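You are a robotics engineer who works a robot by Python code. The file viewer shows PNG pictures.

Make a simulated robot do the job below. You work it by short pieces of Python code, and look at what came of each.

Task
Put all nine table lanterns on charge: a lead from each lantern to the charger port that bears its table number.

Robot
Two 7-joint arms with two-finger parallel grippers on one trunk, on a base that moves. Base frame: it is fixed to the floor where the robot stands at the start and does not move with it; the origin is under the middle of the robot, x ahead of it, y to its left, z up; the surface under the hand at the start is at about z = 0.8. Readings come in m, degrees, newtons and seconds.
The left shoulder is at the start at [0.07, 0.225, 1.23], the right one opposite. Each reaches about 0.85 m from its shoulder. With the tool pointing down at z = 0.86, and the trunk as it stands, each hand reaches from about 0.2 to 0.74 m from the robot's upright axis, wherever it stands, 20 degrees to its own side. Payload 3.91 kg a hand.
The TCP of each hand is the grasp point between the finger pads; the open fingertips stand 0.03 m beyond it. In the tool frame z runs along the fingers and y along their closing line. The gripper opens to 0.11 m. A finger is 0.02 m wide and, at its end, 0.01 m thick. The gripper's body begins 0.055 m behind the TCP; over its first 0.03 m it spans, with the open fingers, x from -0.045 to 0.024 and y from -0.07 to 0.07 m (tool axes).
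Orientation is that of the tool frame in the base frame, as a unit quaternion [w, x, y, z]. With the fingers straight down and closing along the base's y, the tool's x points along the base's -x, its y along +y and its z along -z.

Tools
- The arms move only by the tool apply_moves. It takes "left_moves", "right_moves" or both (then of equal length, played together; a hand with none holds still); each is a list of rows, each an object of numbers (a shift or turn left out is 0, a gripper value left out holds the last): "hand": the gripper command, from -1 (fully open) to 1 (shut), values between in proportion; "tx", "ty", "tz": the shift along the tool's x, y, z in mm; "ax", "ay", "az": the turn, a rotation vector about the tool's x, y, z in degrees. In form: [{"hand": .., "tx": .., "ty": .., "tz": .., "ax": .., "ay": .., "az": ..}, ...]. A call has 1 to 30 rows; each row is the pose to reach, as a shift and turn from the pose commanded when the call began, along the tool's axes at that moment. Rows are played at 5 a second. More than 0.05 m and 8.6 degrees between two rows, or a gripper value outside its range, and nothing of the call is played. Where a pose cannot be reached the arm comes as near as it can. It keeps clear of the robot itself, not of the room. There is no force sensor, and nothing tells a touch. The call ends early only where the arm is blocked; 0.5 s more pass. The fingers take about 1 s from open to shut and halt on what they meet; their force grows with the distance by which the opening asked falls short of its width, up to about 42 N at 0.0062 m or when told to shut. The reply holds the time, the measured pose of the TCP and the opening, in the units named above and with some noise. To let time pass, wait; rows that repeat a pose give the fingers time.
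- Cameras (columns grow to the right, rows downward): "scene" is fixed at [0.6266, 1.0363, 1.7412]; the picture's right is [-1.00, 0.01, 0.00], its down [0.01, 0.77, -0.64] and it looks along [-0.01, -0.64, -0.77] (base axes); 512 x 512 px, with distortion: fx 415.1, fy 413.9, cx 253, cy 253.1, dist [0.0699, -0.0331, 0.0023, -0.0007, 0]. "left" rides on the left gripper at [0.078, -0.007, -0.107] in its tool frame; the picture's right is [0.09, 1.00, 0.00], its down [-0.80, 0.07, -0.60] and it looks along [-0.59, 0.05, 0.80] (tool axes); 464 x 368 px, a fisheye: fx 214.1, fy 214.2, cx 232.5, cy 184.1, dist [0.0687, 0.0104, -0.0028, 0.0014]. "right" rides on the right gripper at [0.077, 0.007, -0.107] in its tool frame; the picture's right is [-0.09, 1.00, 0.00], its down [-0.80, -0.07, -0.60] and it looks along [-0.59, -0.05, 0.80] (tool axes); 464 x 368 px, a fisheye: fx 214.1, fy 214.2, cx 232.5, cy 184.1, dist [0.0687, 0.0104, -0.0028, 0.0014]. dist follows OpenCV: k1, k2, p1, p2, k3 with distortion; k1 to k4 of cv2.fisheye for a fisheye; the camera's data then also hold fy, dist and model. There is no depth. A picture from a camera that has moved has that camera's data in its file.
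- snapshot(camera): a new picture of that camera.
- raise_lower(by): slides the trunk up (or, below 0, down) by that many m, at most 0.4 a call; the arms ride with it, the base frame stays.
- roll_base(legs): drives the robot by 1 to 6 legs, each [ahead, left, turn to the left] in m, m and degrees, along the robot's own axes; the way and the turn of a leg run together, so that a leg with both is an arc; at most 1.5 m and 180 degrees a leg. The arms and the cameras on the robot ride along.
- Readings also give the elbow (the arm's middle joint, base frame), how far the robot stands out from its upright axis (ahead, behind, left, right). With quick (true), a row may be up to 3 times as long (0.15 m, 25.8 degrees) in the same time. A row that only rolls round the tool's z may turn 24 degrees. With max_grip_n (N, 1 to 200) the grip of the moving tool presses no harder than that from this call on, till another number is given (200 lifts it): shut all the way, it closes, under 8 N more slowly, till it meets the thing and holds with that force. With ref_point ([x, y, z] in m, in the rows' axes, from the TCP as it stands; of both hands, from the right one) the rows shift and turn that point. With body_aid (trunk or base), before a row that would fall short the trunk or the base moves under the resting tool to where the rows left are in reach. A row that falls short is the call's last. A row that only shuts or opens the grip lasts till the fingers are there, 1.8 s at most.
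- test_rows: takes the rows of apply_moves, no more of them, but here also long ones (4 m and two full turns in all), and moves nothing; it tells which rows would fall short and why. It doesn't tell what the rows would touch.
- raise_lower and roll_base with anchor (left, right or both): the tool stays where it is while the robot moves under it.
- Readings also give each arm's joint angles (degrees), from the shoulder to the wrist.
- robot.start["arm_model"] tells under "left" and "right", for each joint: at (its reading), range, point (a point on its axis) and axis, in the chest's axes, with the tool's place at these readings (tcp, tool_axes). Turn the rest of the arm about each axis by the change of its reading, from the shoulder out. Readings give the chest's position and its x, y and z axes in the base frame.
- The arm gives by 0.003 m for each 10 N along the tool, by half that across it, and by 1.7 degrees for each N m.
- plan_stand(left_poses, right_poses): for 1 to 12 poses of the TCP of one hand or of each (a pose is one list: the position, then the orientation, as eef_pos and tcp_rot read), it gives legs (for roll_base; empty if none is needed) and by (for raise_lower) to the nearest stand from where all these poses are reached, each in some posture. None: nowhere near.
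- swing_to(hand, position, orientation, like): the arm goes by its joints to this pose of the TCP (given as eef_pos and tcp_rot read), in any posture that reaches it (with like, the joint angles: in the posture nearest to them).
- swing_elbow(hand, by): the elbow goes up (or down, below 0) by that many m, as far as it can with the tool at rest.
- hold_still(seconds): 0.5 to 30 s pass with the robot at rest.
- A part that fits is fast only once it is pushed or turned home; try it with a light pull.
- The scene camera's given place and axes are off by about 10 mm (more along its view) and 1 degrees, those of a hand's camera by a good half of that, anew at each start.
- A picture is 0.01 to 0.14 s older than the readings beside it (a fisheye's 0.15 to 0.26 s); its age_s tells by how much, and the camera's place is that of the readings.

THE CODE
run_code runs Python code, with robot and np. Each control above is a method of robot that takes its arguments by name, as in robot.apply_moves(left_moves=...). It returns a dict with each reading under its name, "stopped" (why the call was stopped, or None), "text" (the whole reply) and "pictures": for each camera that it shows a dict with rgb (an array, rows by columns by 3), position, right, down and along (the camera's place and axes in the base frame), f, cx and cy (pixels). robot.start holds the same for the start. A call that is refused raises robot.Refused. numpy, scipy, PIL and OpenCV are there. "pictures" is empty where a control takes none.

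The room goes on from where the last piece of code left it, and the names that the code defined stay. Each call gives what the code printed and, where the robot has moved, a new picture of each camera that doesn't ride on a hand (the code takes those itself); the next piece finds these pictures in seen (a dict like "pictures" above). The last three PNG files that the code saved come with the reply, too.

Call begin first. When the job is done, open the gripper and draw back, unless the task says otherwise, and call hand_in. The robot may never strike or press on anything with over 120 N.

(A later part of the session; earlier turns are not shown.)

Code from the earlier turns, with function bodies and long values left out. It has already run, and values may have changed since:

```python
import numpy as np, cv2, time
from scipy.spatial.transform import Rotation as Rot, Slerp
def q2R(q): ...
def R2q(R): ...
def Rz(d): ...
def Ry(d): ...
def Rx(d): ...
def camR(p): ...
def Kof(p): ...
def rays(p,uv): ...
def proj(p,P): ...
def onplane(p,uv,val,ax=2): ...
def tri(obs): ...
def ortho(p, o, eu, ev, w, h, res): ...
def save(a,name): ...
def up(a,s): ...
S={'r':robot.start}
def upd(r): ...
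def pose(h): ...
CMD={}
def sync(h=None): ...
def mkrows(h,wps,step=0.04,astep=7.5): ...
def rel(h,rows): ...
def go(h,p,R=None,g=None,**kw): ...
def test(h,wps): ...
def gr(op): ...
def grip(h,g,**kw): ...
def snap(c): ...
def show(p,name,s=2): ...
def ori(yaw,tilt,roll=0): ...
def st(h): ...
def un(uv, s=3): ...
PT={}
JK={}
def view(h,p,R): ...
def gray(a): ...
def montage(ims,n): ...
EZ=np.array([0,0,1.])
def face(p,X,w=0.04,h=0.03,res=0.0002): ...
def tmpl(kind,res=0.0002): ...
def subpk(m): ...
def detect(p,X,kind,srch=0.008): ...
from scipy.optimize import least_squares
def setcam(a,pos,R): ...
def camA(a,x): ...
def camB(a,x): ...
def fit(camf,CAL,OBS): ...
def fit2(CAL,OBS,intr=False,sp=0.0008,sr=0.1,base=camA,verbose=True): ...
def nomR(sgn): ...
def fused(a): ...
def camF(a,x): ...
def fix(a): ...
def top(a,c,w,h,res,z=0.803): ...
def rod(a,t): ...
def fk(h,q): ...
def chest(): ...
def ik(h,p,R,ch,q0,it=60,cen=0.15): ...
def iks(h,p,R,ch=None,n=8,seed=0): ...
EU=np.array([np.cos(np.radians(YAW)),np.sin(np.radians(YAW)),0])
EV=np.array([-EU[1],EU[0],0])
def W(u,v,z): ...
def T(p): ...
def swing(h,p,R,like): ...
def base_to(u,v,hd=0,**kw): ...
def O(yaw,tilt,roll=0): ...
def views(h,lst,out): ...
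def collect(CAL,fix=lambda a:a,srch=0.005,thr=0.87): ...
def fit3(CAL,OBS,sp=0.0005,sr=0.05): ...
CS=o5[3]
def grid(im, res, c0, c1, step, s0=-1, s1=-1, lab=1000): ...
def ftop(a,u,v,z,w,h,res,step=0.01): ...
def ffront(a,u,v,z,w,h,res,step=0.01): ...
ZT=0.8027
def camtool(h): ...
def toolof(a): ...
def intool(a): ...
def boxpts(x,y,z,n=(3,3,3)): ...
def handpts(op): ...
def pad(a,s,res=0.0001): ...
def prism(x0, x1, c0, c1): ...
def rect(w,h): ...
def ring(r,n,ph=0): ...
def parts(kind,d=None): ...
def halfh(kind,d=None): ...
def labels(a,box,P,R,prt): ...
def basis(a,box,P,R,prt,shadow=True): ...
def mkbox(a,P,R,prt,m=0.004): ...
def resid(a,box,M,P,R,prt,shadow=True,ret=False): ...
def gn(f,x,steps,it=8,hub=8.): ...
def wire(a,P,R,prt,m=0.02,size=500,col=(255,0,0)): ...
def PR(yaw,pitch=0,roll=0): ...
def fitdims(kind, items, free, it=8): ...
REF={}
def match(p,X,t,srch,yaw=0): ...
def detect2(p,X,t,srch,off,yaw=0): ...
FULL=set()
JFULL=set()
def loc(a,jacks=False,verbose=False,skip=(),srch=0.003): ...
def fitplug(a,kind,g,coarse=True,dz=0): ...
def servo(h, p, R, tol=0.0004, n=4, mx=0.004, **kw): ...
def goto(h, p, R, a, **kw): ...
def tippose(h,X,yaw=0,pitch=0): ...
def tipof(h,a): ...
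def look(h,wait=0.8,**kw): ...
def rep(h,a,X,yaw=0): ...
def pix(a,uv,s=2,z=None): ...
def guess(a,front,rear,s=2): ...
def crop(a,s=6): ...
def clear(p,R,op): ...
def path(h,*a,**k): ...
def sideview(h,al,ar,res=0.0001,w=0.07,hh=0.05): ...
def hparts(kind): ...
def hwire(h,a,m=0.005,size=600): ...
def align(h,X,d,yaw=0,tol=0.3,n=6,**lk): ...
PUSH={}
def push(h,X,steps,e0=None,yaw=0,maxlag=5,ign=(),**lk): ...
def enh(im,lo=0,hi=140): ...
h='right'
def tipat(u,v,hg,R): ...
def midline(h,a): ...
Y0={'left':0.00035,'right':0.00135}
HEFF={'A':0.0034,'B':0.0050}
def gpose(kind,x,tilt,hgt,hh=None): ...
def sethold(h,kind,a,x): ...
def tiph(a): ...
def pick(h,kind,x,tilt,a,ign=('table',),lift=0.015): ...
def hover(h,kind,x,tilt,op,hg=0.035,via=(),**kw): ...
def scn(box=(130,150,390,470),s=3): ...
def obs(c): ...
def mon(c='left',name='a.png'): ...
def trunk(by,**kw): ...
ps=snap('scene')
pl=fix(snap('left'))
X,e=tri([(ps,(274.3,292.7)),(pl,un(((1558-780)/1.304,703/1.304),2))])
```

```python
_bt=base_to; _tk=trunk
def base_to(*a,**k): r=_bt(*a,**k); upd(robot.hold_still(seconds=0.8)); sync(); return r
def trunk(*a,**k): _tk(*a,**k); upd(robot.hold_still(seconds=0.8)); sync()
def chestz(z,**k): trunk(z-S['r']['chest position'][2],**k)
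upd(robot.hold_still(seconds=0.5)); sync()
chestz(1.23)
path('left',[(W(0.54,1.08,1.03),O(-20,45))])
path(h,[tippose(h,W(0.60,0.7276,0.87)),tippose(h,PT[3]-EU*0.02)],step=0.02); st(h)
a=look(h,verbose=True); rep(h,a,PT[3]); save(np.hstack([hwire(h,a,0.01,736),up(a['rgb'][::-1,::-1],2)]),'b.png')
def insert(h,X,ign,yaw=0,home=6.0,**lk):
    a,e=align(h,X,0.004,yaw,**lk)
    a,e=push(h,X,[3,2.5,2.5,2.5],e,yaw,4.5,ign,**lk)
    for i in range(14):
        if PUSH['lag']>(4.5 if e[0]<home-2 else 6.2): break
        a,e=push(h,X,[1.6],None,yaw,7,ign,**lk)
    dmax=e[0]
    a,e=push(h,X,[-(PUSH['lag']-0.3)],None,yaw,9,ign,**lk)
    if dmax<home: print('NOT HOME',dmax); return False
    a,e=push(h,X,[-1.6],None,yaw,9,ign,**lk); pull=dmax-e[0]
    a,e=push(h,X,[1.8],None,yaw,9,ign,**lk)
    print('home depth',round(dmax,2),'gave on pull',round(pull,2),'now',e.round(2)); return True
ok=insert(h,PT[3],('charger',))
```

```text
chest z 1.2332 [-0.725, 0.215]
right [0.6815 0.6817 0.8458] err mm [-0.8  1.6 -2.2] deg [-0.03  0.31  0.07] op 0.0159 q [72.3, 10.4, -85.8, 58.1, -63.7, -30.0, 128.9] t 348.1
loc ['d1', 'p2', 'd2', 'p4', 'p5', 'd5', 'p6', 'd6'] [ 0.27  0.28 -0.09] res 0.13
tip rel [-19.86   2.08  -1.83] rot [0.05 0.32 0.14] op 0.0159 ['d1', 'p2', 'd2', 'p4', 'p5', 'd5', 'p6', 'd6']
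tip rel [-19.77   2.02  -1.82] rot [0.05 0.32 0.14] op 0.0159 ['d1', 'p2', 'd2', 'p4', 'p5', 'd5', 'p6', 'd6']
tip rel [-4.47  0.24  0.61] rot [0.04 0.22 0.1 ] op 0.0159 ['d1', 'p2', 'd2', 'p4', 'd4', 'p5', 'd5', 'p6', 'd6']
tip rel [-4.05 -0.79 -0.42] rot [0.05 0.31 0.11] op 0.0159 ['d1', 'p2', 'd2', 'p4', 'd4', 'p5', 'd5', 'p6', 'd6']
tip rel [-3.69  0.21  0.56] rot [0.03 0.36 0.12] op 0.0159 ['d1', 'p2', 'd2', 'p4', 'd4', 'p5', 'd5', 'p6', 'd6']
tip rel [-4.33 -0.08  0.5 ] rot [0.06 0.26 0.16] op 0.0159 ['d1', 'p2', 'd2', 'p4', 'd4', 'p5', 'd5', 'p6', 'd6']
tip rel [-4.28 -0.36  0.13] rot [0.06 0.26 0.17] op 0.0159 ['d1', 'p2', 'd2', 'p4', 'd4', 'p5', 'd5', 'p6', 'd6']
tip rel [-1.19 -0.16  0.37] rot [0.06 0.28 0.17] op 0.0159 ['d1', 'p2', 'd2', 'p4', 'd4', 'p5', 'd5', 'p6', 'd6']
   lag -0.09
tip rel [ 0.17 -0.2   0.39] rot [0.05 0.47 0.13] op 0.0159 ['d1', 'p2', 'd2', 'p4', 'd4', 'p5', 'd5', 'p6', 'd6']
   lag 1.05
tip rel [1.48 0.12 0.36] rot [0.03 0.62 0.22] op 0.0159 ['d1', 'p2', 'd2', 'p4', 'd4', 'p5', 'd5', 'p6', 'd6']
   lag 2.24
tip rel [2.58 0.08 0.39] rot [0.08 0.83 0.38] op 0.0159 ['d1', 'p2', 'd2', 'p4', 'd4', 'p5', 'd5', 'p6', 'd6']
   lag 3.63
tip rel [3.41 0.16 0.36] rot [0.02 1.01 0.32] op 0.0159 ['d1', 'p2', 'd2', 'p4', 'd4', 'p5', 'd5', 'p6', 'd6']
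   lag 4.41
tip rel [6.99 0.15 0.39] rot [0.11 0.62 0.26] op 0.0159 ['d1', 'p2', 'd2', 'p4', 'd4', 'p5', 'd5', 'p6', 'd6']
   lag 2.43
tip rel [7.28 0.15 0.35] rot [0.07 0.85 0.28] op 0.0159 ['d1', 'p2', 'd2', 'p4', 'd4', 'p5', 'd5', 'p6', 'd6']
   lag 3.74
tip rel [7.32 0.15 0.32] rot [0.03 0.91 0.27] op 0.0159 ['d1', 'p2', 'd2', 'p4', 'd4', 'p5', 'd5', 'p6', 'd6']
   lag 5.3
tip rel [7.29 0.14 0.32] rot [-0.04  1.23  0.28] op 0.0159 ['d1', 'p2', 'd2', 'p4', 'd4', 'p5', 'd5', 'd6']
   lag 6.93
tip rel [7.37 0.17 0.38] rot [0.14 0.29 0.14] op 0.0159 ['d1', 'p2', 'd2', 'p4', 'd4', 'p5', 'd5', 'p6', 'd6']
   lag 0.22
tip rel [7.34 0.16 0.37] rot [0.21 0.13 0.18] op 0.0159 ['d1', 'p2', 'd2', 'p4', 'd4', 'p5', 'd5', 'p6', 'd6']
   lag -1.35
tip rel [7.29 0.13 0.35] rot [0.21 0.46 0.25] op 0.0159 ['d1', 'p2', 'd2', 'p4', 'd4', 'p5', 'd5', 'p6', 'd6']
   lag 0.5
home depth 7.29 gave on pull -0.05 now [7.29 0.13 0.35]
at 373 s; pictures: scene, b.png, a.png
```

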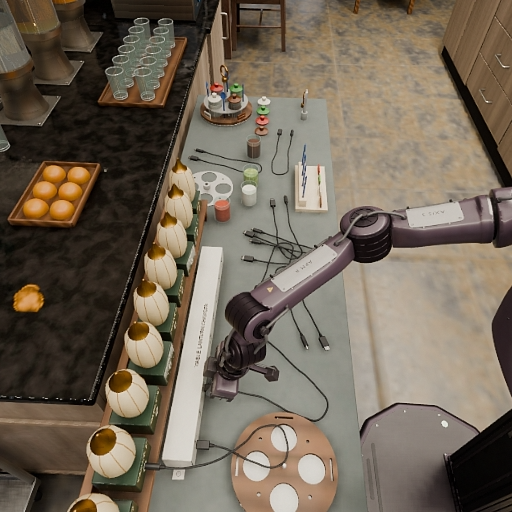

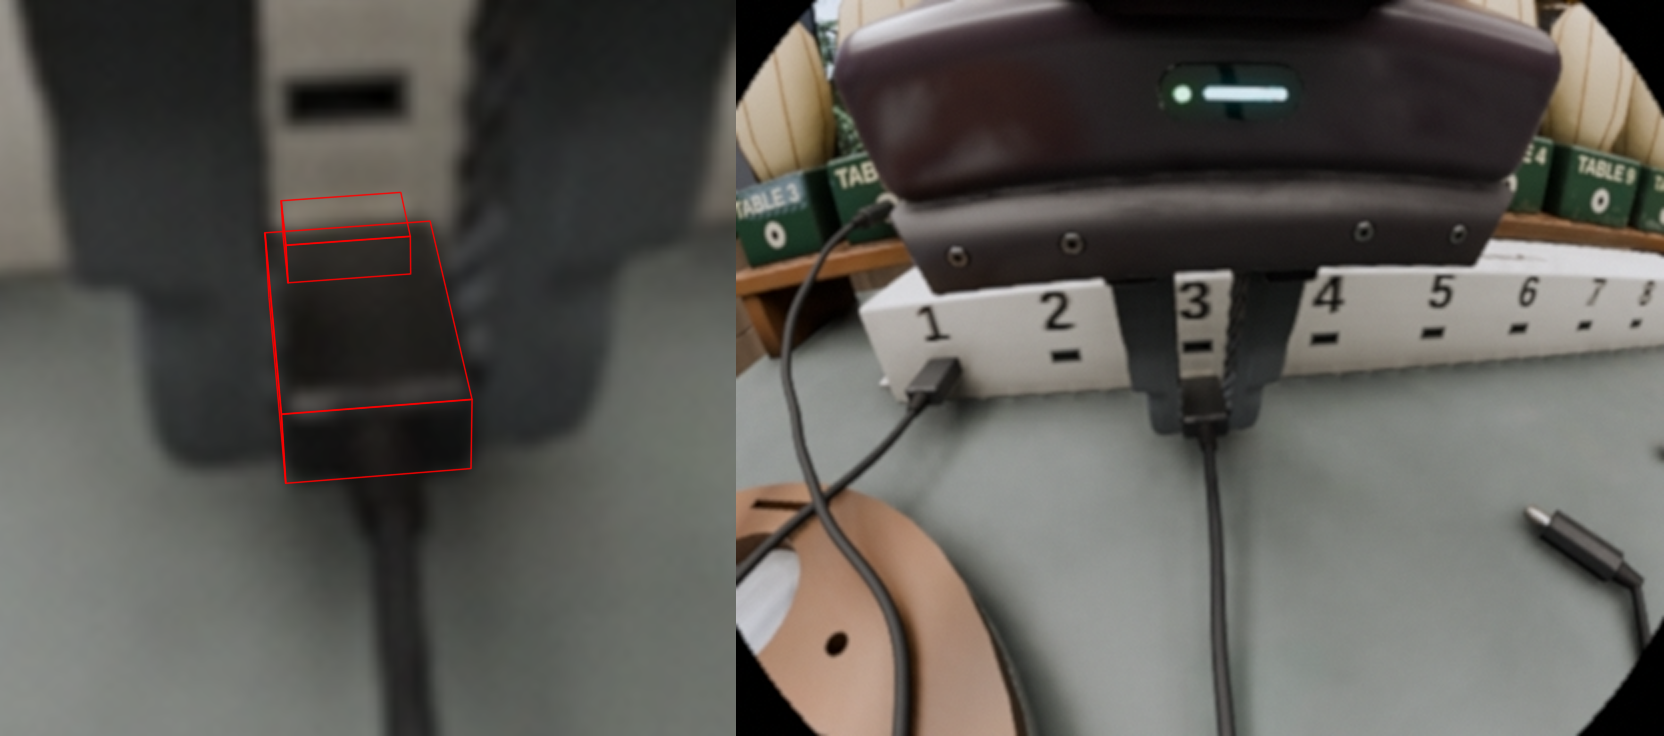

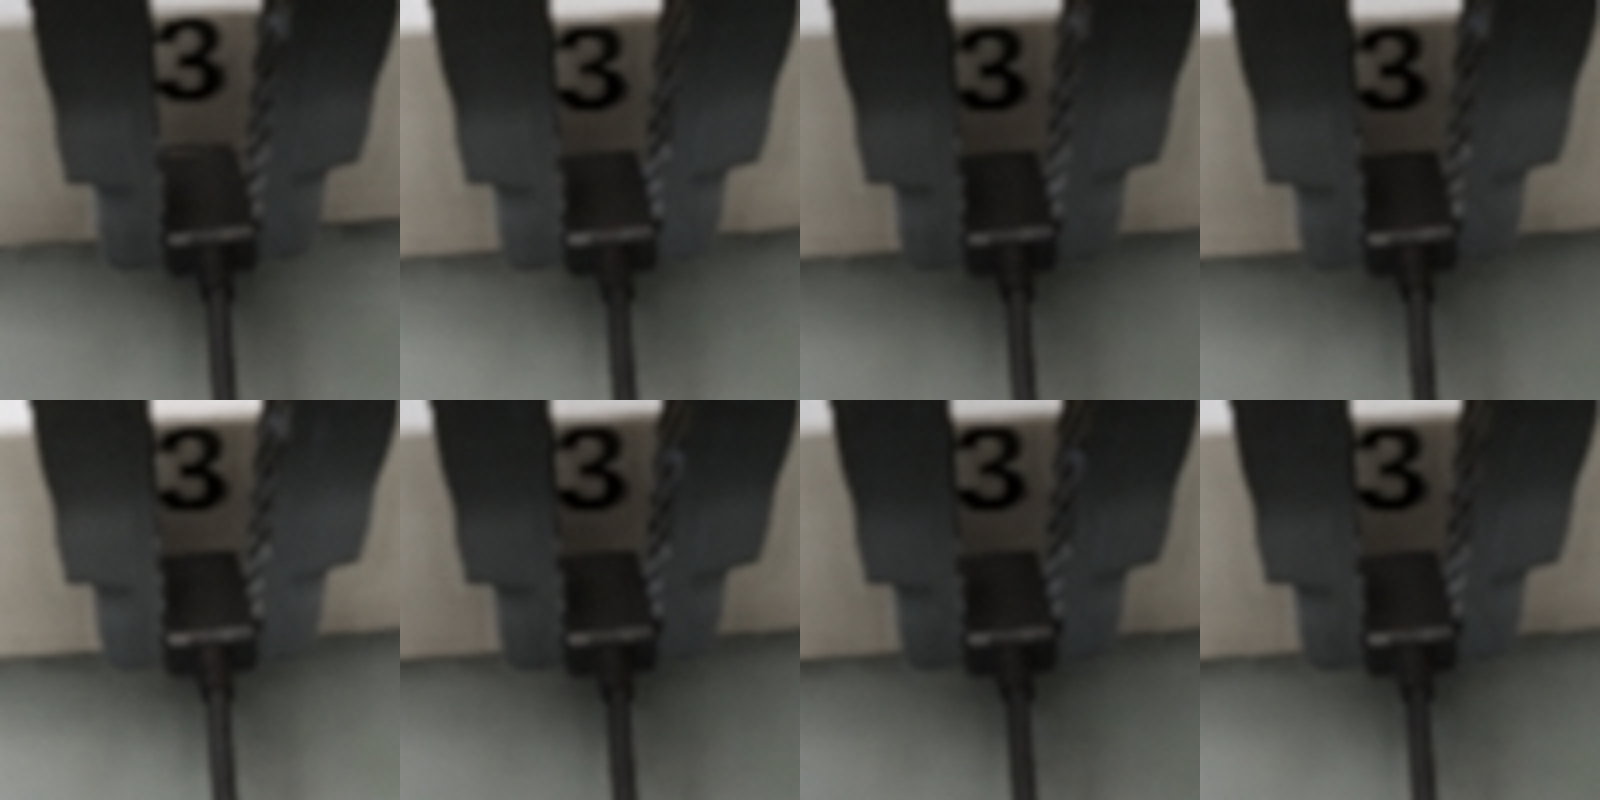

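```python
def rep(h,a,X,yaw=0):
    P,Rp=tipof(h,a); e=(PR(yaw).T@(P-X))*1000; r=np.degrees(Rot.from_matrix(PR(yaw).T@Rp).as_rotvec())
    print('tip',e.round(2),'rot',r.round(1),'op',a['op'],'n',a.get('n'),end=' ' if PUSH.get('on') else '\n'); return e
def insert(h,X,ign,yaw=0,home=6.0,**lk):
    PUSH['on']=False; a,e=align(h,X,0.004,yaw,tol=0.4,n=5,**lk); PUSH['on']=True
    a,e=push(h,X,[3,2.5,2.5,2.5],e,yaw,4.5,ign,**lk)
    for i in range(20):
        if PUSH['lag']>(4.5 if e[0]<0.8 else 6.3): break
        a,e=push(h,X,[1.6],None,yaw,7,ign,**lk)
    dmax=e[0]
    a,e=push(h,X,[-(PUSH['lag']-0.3)],None,yaw,9,ign,**lk)
    if dmax<home: print('NOT HOME',dmax); PUSH['on']=False; return False
    a,e=push(h,X,[-1.6],None,yaw,9,ign,**lk); pull=dmax-e[0]
    a,e=push(h,X,[1.8],None,yaw,9,ign,**lk); PUSH['on']=False
    print('home depth',round(dmax,2),'gave on pull',round(pull,2),'now',e.round(2)); return True
def releaseA(h,k):
    grip(h,gr(0.027)); FULL.add(k); go(h,CMD[h][0]+W(-0.012,0,0.04),ign=('charger',))
    a=look(h); save(np.hstack([wire(a,PT[k]-EU*0.0003,PR(0),parts('A'),0.02,736),up(a['rgb'][::-1,::-1],2)]),'c.png'); return a
HEFF['A']=0.0031
x=guess(a,(1547-736,520),(1622-736,570)); print(x)
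a=releaseA(h,3)
a,x=hover(h,'B',x,28,0.026,via=[(CMD[h][0]+W(-0.02,0,0.02),CMD[h][1])])
```

```text
[ 0.5781  0.6171 28.9369]
right [0.596  0.5637 0.8677] err mm [0.7 1.8 1.1] deg [0.06 0.17 0.01] op 0.0268 q [66.5, 49.5, -83.0, 98.1, -51.7, -22.6, 97.5] t 377.8
[ 0.5713  0.611  23.2427] 10.88528905195664
at 379 s; pictures: scene, c.png, b.png
```

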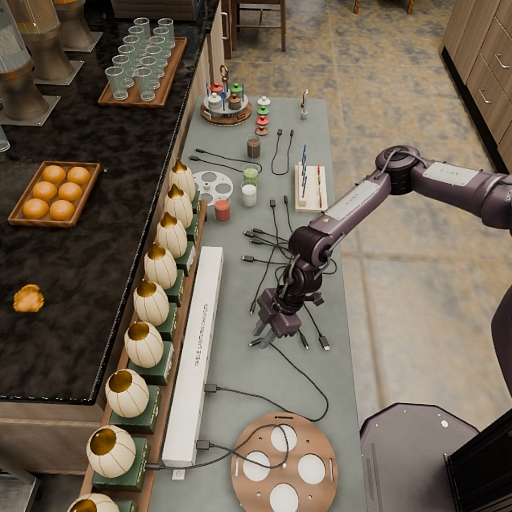

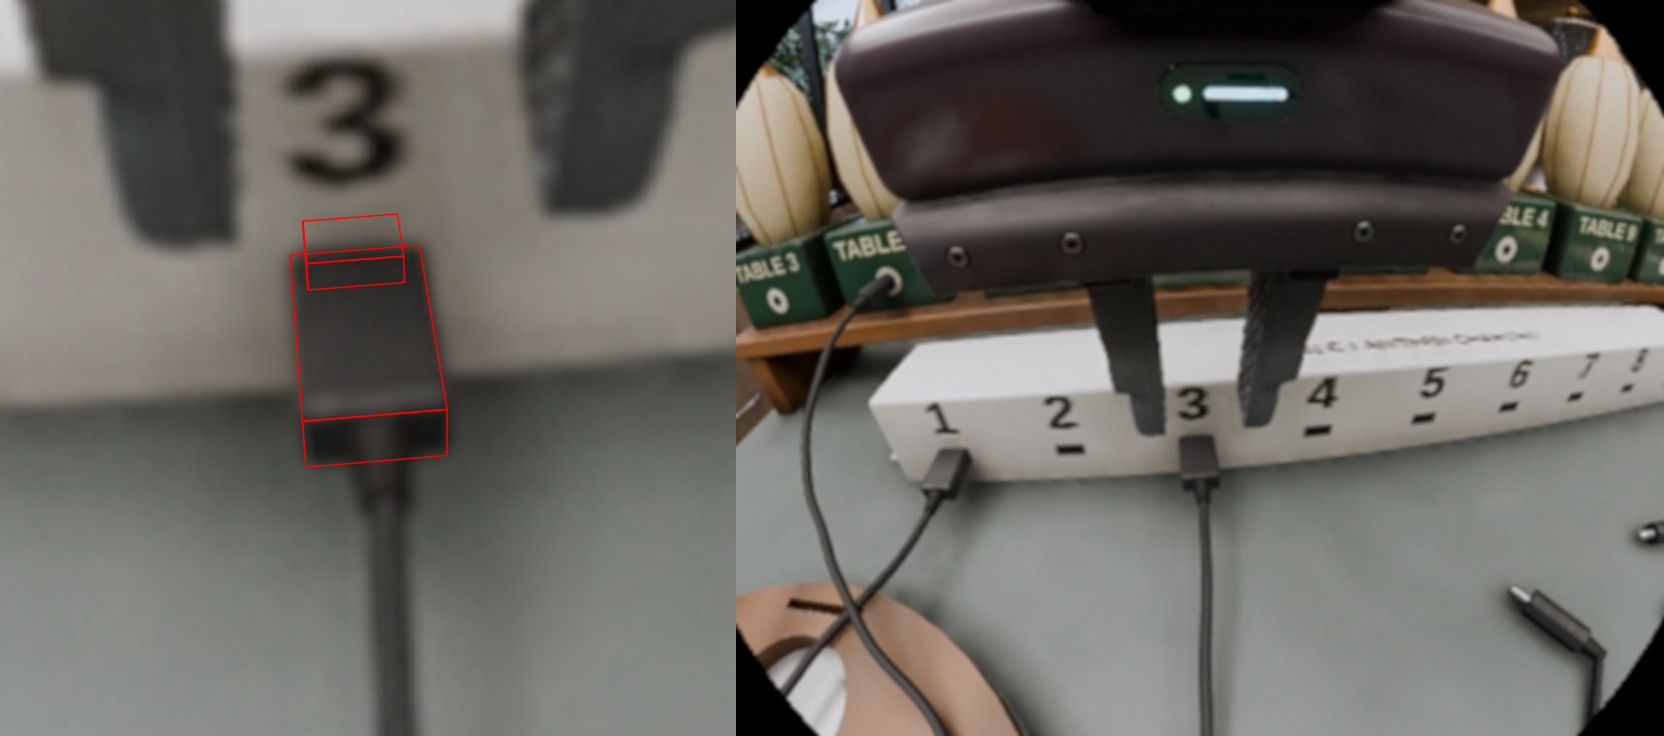

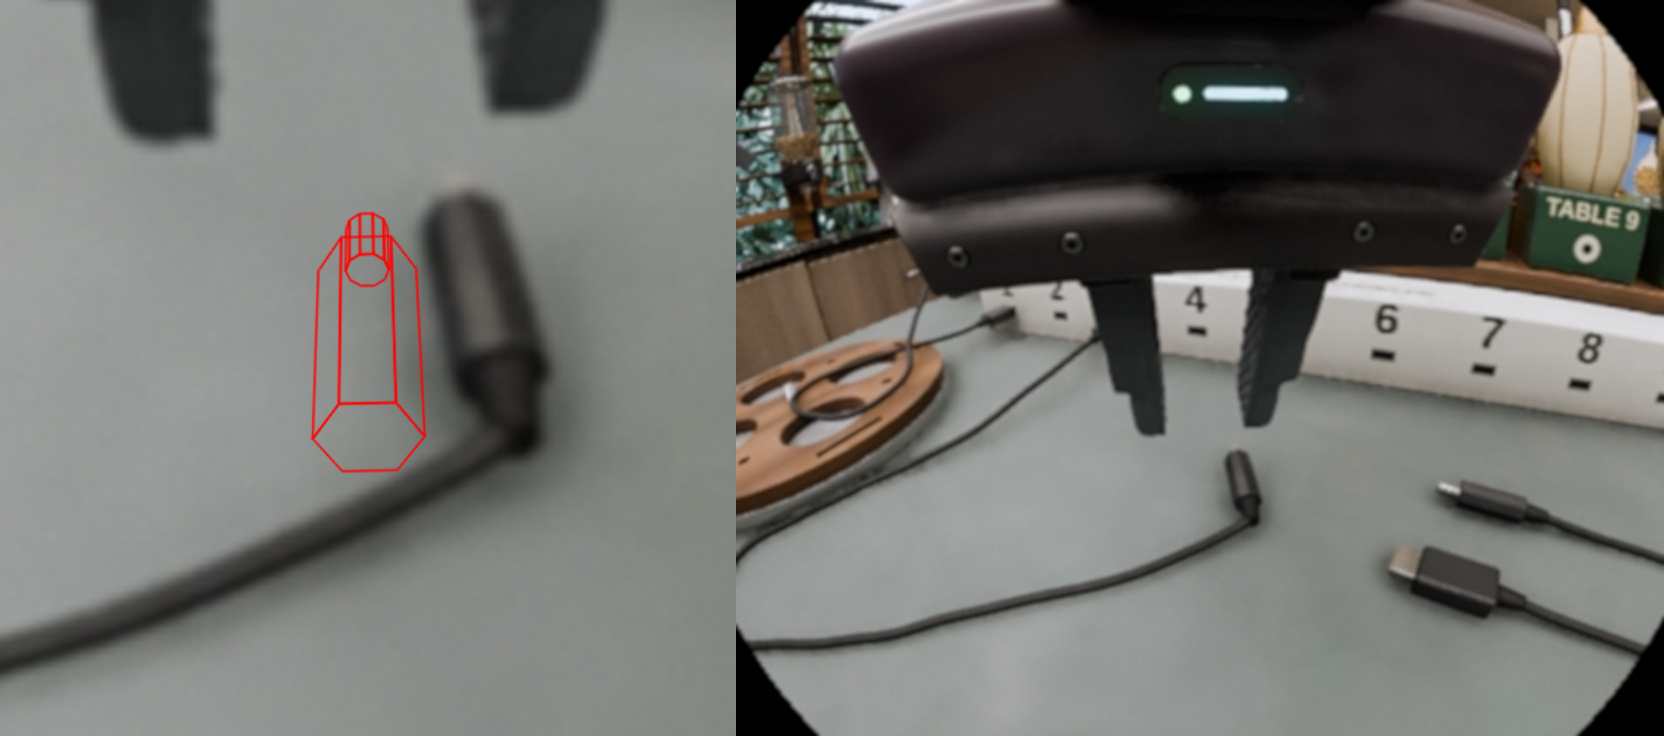

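```python
def seek(a,kind,g,rad=0.025):
    res=0.0005; c=np.array(g[:2])-0.014*np.array([np.cos(np.radians(g[2])),np.sin(np.radians(g[2]))])
    im=gray(ortho(a,W(c[0],c[1],ZT+halfh(kind)),EU,EV,0.12,0.12,res)); bg=np.percentile(im,70); D=np.clip((0.8*bg-im)/(0.25*bg),0,1).astype(np.float32)
    wb=0.016 if kind=='A' else 0.0115; best=None; n=101; U,V=np.meshgrid((np.arange(n)-50)*res,(np.arange(n)-50)*res)
    Y,X=np.mgrid[:D.shape[0],:D.shape[1]]; far=np.hypot(X-120,Y-120)*res>rad
    for dy in range(-30,31,3):
        t=np.radians(g[2]+dy); x=U*np.cos(t)+V*np.sin(t); y=-U*np.sin(t)+V*np.cos(t)
        ins=(abs(x)<0.015)&(abs(y)<wb/2); out=(abs(x-0.002)<0.022)&(abs(y)<wb/2+0.005)&~ins&~((x<0)&(abs(y)<0.004))
        K=(ins/ins.sum()-0.9*out/out.sum()).astype(np.float32); m=cv2.filter2D(D,-1,K); m[far]=-9
        j,i=np.unravel_index(m.argmax(),m.shape)
        if best is None or m[j,i]>best[0]: best=(m[j,i],c[0]+(i-120)*res+0.014*np.cos(t),c[1]+(j-120)*res+0.014*np.sin(t),g[2]+dy)
    return np.array(best[1:]),best[0]
def find(a,kind,g):
    g2,s=seek(a,kind,g); x,rms,im=fitplug(a,kind,g2,False); print('seek',g2,round(s,2),'fit',x,round(rms,1))
    save(np.hstack([cv2.resize(im,(736,736)),up(a['rgb'][::-1,::-1],2)]),'b.png'); return x
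def hover(h,kind,x,tilt,op,hg=0.035,via=(),up_=0.03,**kw):
    if abs(S['r'][h+'_opening']-op)>0.002: grip(h,gr(op))
    p,R=gpose(kind,x,tilt,hg,h)
    path(h,list(via)+[(p+EZ*up_,R),(p,R)],**kw); st(h)
    a=look(h); x1=find(a,kind,x)
    if np.linalg.norm(x1[:2]-x[:2])>0.004 or abs(x1[2]-x[2])>4:
        go(h,*gpose(kind,x1,tilt,hg,h),**kw); a=look(h); x1=find(a,kind,x1)
    return a,x1
x=find(a,'B',[0.5781,0.6171,28.9])
a,x=hover(h,'B',x,28,0.026,up_=0)
```

```text
seek [ 0.5871  0.6051 28.9   ] 0.81 fit [ 0.5833  0.6032 28.6636] 7.5
right [0.5994 0.549  0.8677] err mm [0.  1.1 1.1] deg [0.06 0.17 0.28] op 0.0268 q [66.4, 50.8, -82.6, 97.2, -51.3, -21.0, 95.6] t 379.5
seek [ 0.5878  0.6052 28.6636] 0.82 fit [ 0.5835  0.603  28.8874] 7.0
at 380 s; pictures: scene, b.png
```

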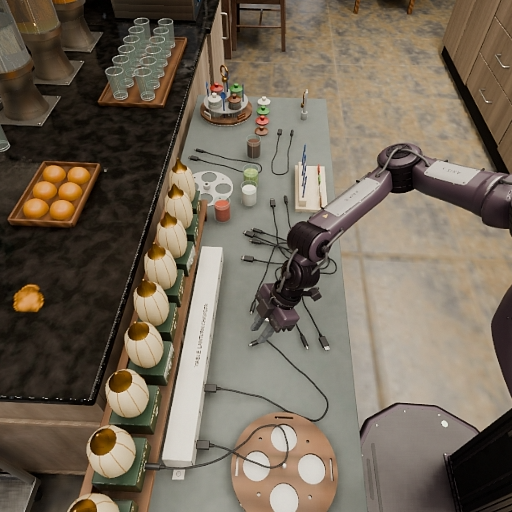

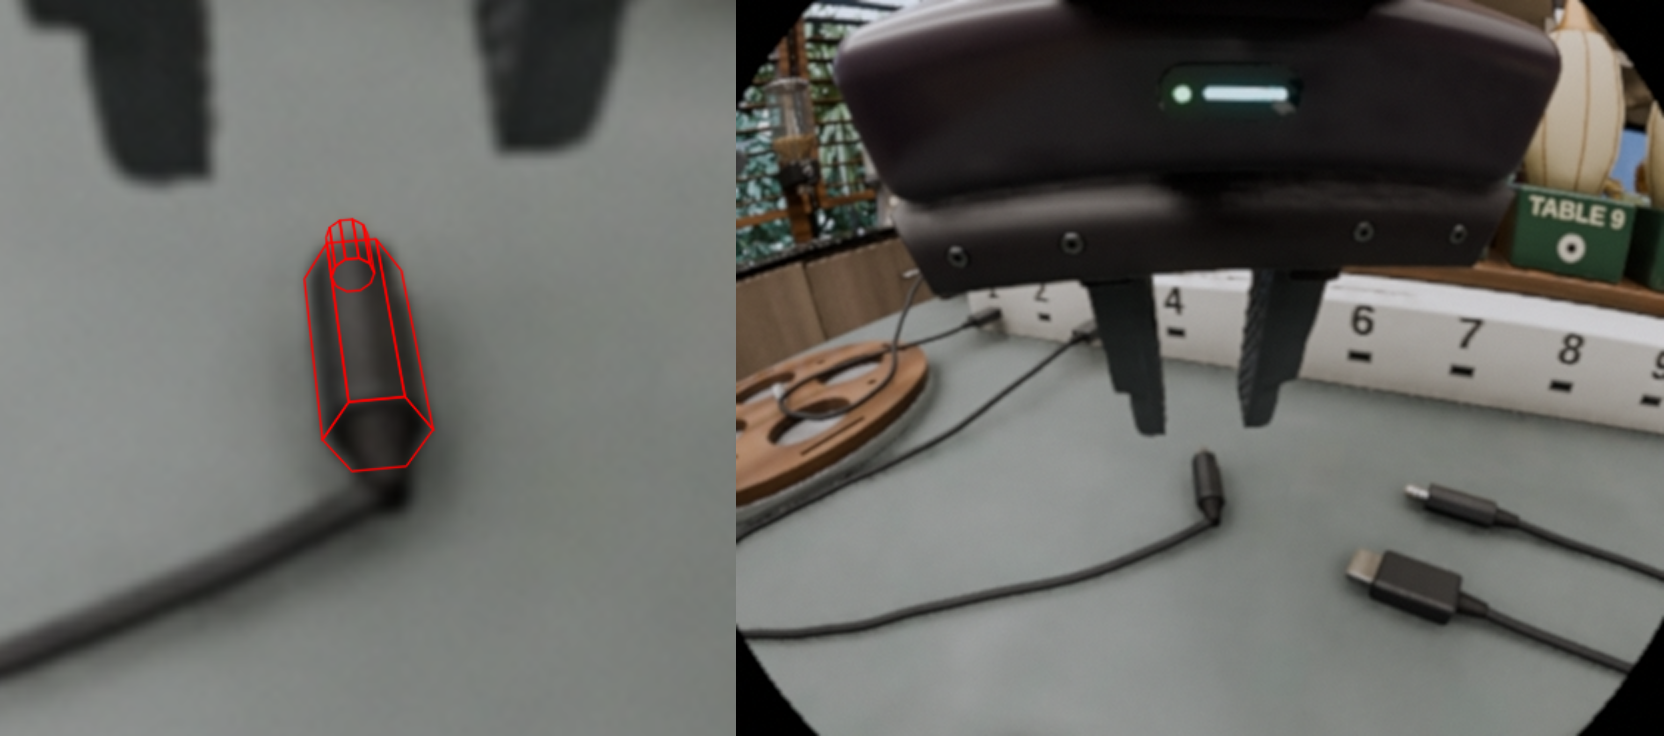

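```python
pick(h,'B',x,28,a)
path(h,[tippose(h,W(0.60,0.66,0.95),15,5),tippose(h,W(0.64,0.72,1.13),0,30)],step=0.02); st(h)
base_to(0,0.9); 
go(h,*tippose(h,W(0.655,0.86,1.10),0,30),step=0.02)
base_to(0,1.06); st(h)
save(scn((100,250,400,512),3),'c.png')
```

```text
x [ 0.5835  0.603  28.8874] x1 [ 0.5819  0.6024 27.9455] 9.06939046509586
tip height -0.37 n 4
x0 [ 0.5819  0.6024 28.0729] 10.559765378119316
op 0.0103
held [-13.5213   1.1     33.7006] tilt 27.927499787436112
op 0.0103
right [0.6492 0.674  1.1336] err mm [ 2.6 -0.9  1.2] deg [0.32 0.22 0.16] op 0.0103 q [98.8, 25.7, -86.2, 103.8, -80.0, -46.7, 162.3] t 391.5
base [0.0023 0.8992] -0.05
base [0.0007 1.0599] -0.25
right [0.6803 0.9717 1.1036] err mm [0. 0. 0.] deg [0. 0. 0.] op 0.0102 q [95.7, 25.5, -88.6, 102.2, -75.2, -50.4, 159.4] t 398.8
at 399 s; pictures: scene, a.png, c.png
```

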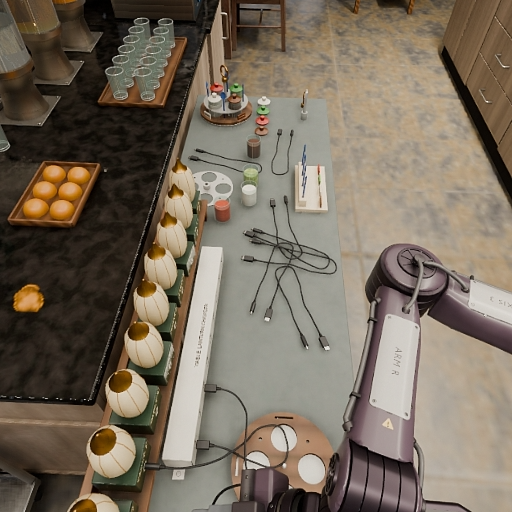

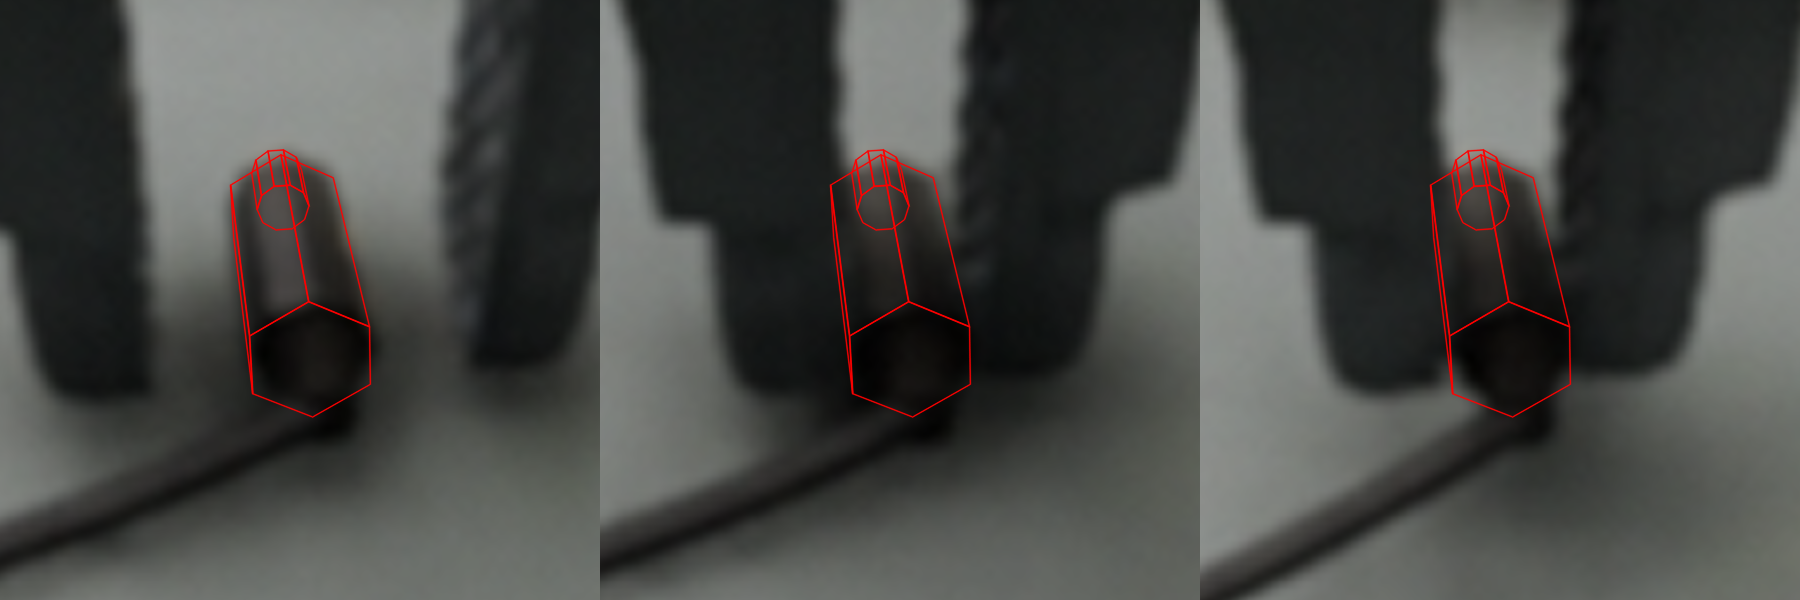

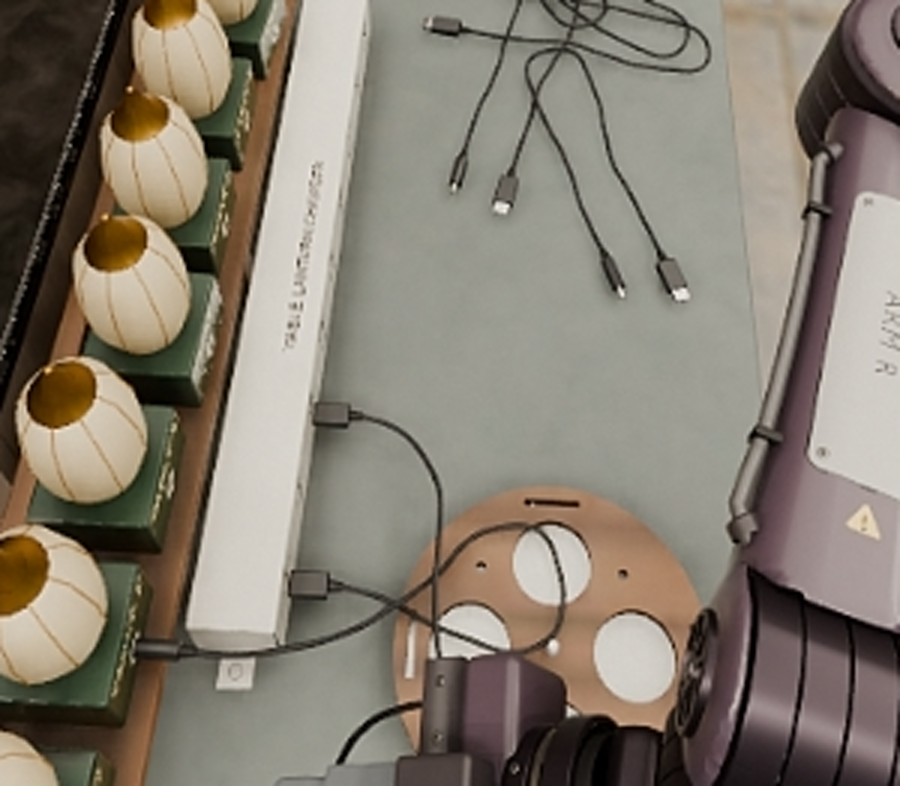

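```python
JY={k:0.0 for k in JK}; JY[9]=-6.7
def lpatch(a,k,s,JKk=None,yaw=None):
    yaw=JY[k] if yaw is None else yaw; ev=Rz(yaw)@EV; X=JK[k]+EZ*0.0235+ev*s*0.02
    return gray(ortho(a,X,-ev,-EZ,0.03,0.018,0.0002))
def fingermask(a,uv):
    # True where a pixel may be hidden by the hand itself
    b=intool(a); op=a.get('op',0.11); uv=np.asarray(uv).reshape(-1,2); d=rays(b,uv); hid=np.zeros(len(uv),bool)
    for x in (0.011,0.0,-0.011):
        t=(x-b['position'][0])/np.minimum(d[:,0],-1e-6); Q=b['position']+d*t[:,None]; y=abs(Q[:,1]-Y0[a['h']])
        hid|=(Q[:,2]<0.029)&(y>op/2-0.0008)&(y<op/2+np.where(Q[:,2]>0.0,0.011,0.02))
    t=(0.024-b['position'][0])/np.minimum(d[:,0],-1e-6); Q=b['position']+d*t[:,None]
    return hid|((Q[:,2]<-0.05)&(abs(Q[:,1])<0.08))
REFT={}; ims=[]
for s in (1,-1):
  for k in [3,1,5,2,7,4,9,6,8]:
    c=[]; X=JK[k]+EZ*0.0235+EV*s*0.02
    for a_ in CS:
        d=X-a_['position']; n=np.linalg.norm(d); cor=proj(a_,np.array([X+EV*i*0.016+EZ*j*0.01 for i in (-1,0,1) for j in (-1,1)]))
        if d@EU/n>0.7 and not fingermask(a_,cor).any() and cor[:,0].min()>8 and cor[:,0].max()<455 and cor[:,1].max()<260 and np.hypot(*(cor-[232,184]).T).max()<225: c.append((n/(d@EU/n),lpatch(a_,k,s)))
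    c=sorted(c,key=lambda o:o[0])[:5]; print(k,len(c),end='; ')
    g=np.median([(x_-x_.mean())/x_.std() for _,x_ in c],0).astype(np.float32); REFT[k,s]=g; ims.append(np.clip(g*50+100,0,255).astype(np.uint8))
save(up(montage(ims,9),1.3),'c.png')
def loc(a,jacks=False,verbose=False,skip=(),srch=0.003):
    b=fix(a); obs=[]; feats=[]
    for k,X in PT.items():
        if k not in FULL: feats.append(('p%d'%k,X,None,0.9,0.08,0))
        feats.append(('d%d'%k,X+EZ*0.0215,REF[k],0.92,0.12,0))
    if jacks:
        for k,X in JK.items():
            if jacks is not True and k not in jacks: continue
            if k not in JFULL: feats.append(('j%d'%k,X,None,0.9,0.08,0))
            for s in (1,-1): feats.append(('t%d%s'%(k,'lr'[s<0]),X+EZ*0.0235+Rz(JY[k])@EV*s*0.02,REFT[k,s],0.9,0.15,JY[k]))
    for nm,X,t,thr,sd,yw in feats:
        if nm in skip: continue
        uv=proj(b,X); d=X-b['position']
        if not(15<uv[0]<450 and 15<uv[1]<260) or np.hypot(*(uv-[232,184]))>205 or d@EU/np.linalg.norm(d)<0.55: continue
        if t is None: uv,s,Y=detect(b,X,'port' if nm[0]=='p' else 'jack',srch)
        else: uv,s,Y=detect2(b,X,t,srch,(t.shape[1]/2,t.shape[0]/2),yw)
        if s>thr: obs.append((X,uv,nm,sd))
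    if not obs: b['n']=0; return b
    X=np.array([o[0] for o in obs]); UV=np.array([o[1] for o in obs]); sd=np.array([o[3] for o in obs])[:,None]
    mk=lambda x:setcam(b,b['position']+x[:3],Rot.from_rotvec(x[3:]).as_matrix()@camR(b))
    s=least_squares(lambda x:np.r_[((proj(mk(x),X)-UV)/sd).ravel(),x[:3]/0.0005,np.degrees(x[3:])/0.04],np.zeros(6),loss='soft_l1',f_scale=2,x_scale=0.001)
    c=mk(s.x); c['n']=len(obs); c['feat']=[o[2] for o in obs]
    if verbose: print('loc',dict(zip(c['feat'],np.linalg.norm(proj(c,X)-UV,axis=1).round(2).tolist())),(s.x[:3]*1000).round(2))
    return c
def jview(h,a,k):
    # the lantern face with the expected ring drawn in
    t=T(JK[k]); im=ortho(a,JK[k],-Rz(JY[k])@EV,-EZ,0.0736,0.0736,0.0001)
    for r in (33,100): cv2.circle(im,(368,368),r,(255,0,0),1,cv2.LINE_AA)
    save(np.hstack([im,up(a['rgb'][::-1,::-1],2)]),'b.png')
path(h,[tippose(h,W(0.70,1.008,0.95),0,5),tippose(h,JK[3]-EU*0.03)],step=0.02); st(h)
a=look(h,jacks=True,verbose=True); rep(h,a,JK[3]); jview(h,a,3)
```

```text
3 2; 1 4; 5 5; 2 5; 7 5; 4 5; 9 5; 6 5; 8 5; 3 3; 1 5; 5 5; 2 5; 7 5; 4 5; 9 5; 6 5; 8 3; right [0.7702 0.9561 0.9146] err mm [0.1 1.4 0.3] deg [-0.    0.13  0.27] op 0.0102 q [82.6, 8.8, -92.8, 50.6, -60.1, -21.0, 126.7] t 401.8
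loc {'t1l': 0.13, 't1r': 0.12, 'j5': 0.14, 't5l': 0.08, 't5r': 0.06} [ 0.7  -0.26 -0.25]
tip [-29.21   0.86   0.01] rot [-0.   0.2  0.3] op 0.0102 n 5
at 403 s; pictures: scene, c.png, b.png
```

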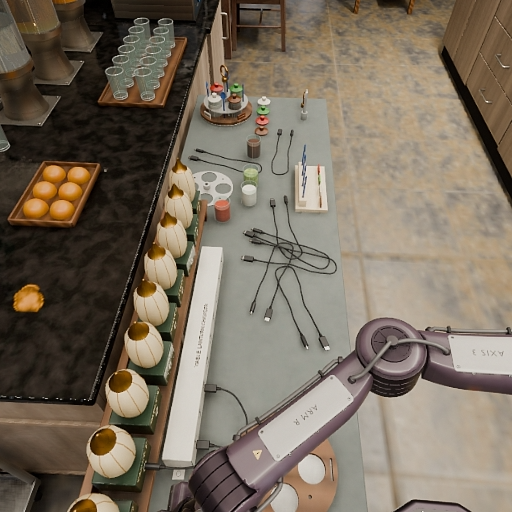

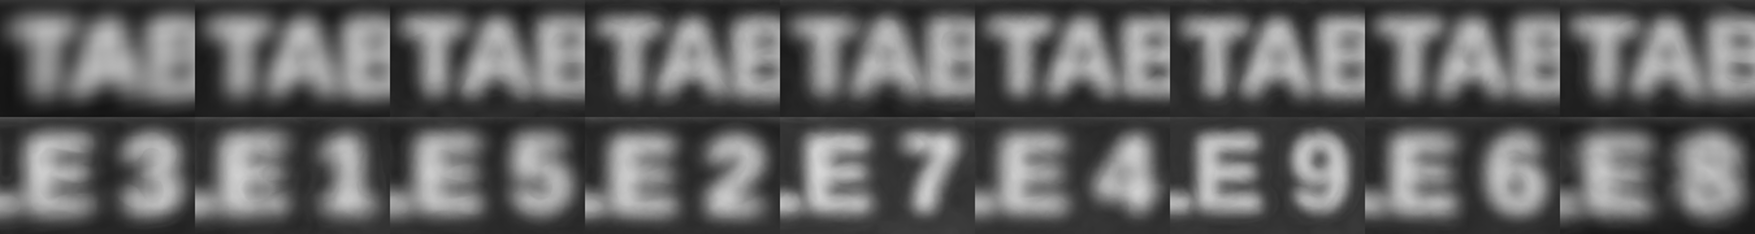

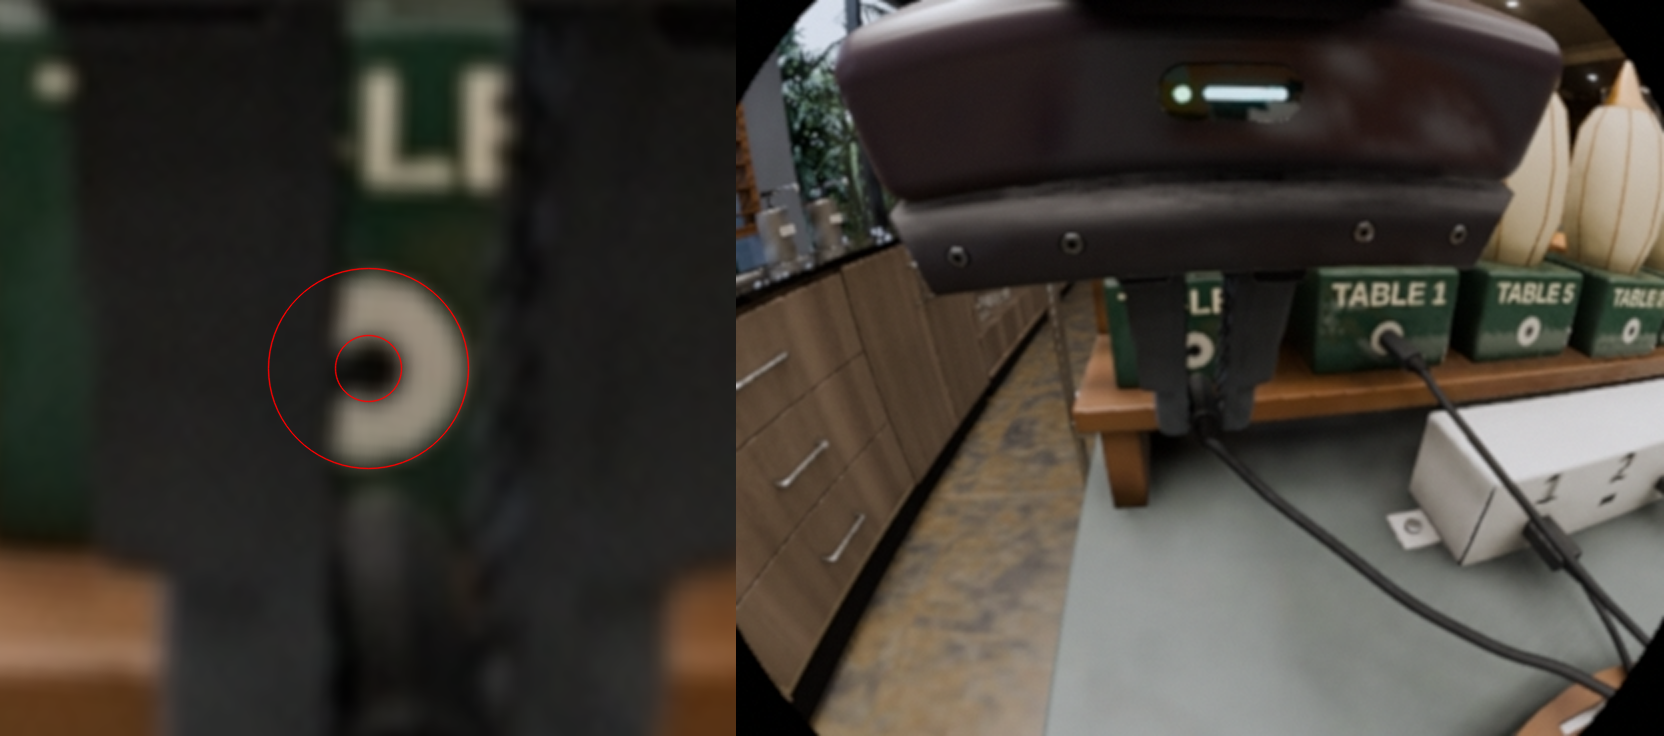

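```python
ok=insert(h,JK[3],('base3','globe3'),jacks=(1,5,2))
def releaseB(h,k):
    ig=('base%d'%k,'globe%d'%k); grip(h,gr(0.022)); JFULL.add(k)
    path(h,[(CMD[h][0]+W(-0.014,0,0.028),CMD[h][1]),(CMD[h][0]+W(-0.04,0,0.042),CMD[h][1])],ign=ig,step=0.02); grip(h,gr(0.07))
    a=look(h,jacks=True,verbose=True,srch=0.004); save(np.hstack([wire(a,JK[k],PR(JY[k]),hparts('B'),0.02,736),up(a['rgb'][::-1,::-1],2)]),'c.png'); return a
if ok: a=releaseB(h,3)
```

```text
tip [-29.44   0.71  -0.04] rot [-0.   0.2  0.3] op 0.0102 n 5
tip [-2.43  0.09  0.03] rot [0.1 0.1 0.4] op 0.0102 n 5
tip [-3.65 -0.7  -0.32] rot [-0.1  0.1  0.2] op 0.0102 n 5
tip [-4.32 -0.85 -0.02] rot [-0.1  0.2  0.3] op 0.0102 n 5
tip [-4.3  -0.07  0.15] rot [-0.1  0.1  0.3] op 0.0102 n 5
tip [-1.32  0.03 -0.05] rot [-0.1  0.2  0.2] op 0.0102 n 5    lag 0.02
tip [-0.19  0.2  -0.08] rot [-0.1  0.4  0.2] op 0.0102 n 5    lag 1.39
tip [0.99 0.37 0.03] rot [-0.2  0.5  0.3] op 0.0102 n 5    lag 2.71
tip [ 4.28  0.06 -0.02] rot [-0.2  0.6  0.2] op 0.0102 n 4    lag 1.92
tip [6.18 0.09 0.04] rot [-0.2  0.6  0.2] op 0.0102 n 4    lag 1.62
tip [6.2  0.18 0.03] rot [-0.2  0.7  0.3] op 0.0102 n 4    lag 3.2
tip [6.84 0.14 0.24] rot [-0.1  0.9  0.2] op 0.0102 n 4    lag 4.16
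tip [ 6.93  0.03 -0.14] rot [-0.3  1.1  0.2] op 0.0102 n 4    lag 5.67
tip [ 6.94  0.04 -0.05] rot [-0.3  1.4  0.2] op 0.0102 n 4    lag 7.26
tip [6.48 0.16 0.1 ] rot [-0.2  0.5  0.3] op 0.0102 n 4    lag 0.76
tip [6.58 0.16 0.21] rot [-0.   0.1  0.2] op 0.0102 n 4    lag -0.94
tip [ 6.9  -0.07  0.04] rot [-0.1  0.3  0.2] op 0.0102 n 4    lag 0.55
home depth 6.94 gave on pull 0.36 now [ 6.9  -0.07  0.04]
loc {'t3l': 0.1, 't3r': 0.04, 't1r': 0.18, 'j5': 0.11, 't5l': 0.17, 't5r': 0.21} [-0.02  0.15  0.35]
at 429 s; pictures: scene, a.png, c.png
```

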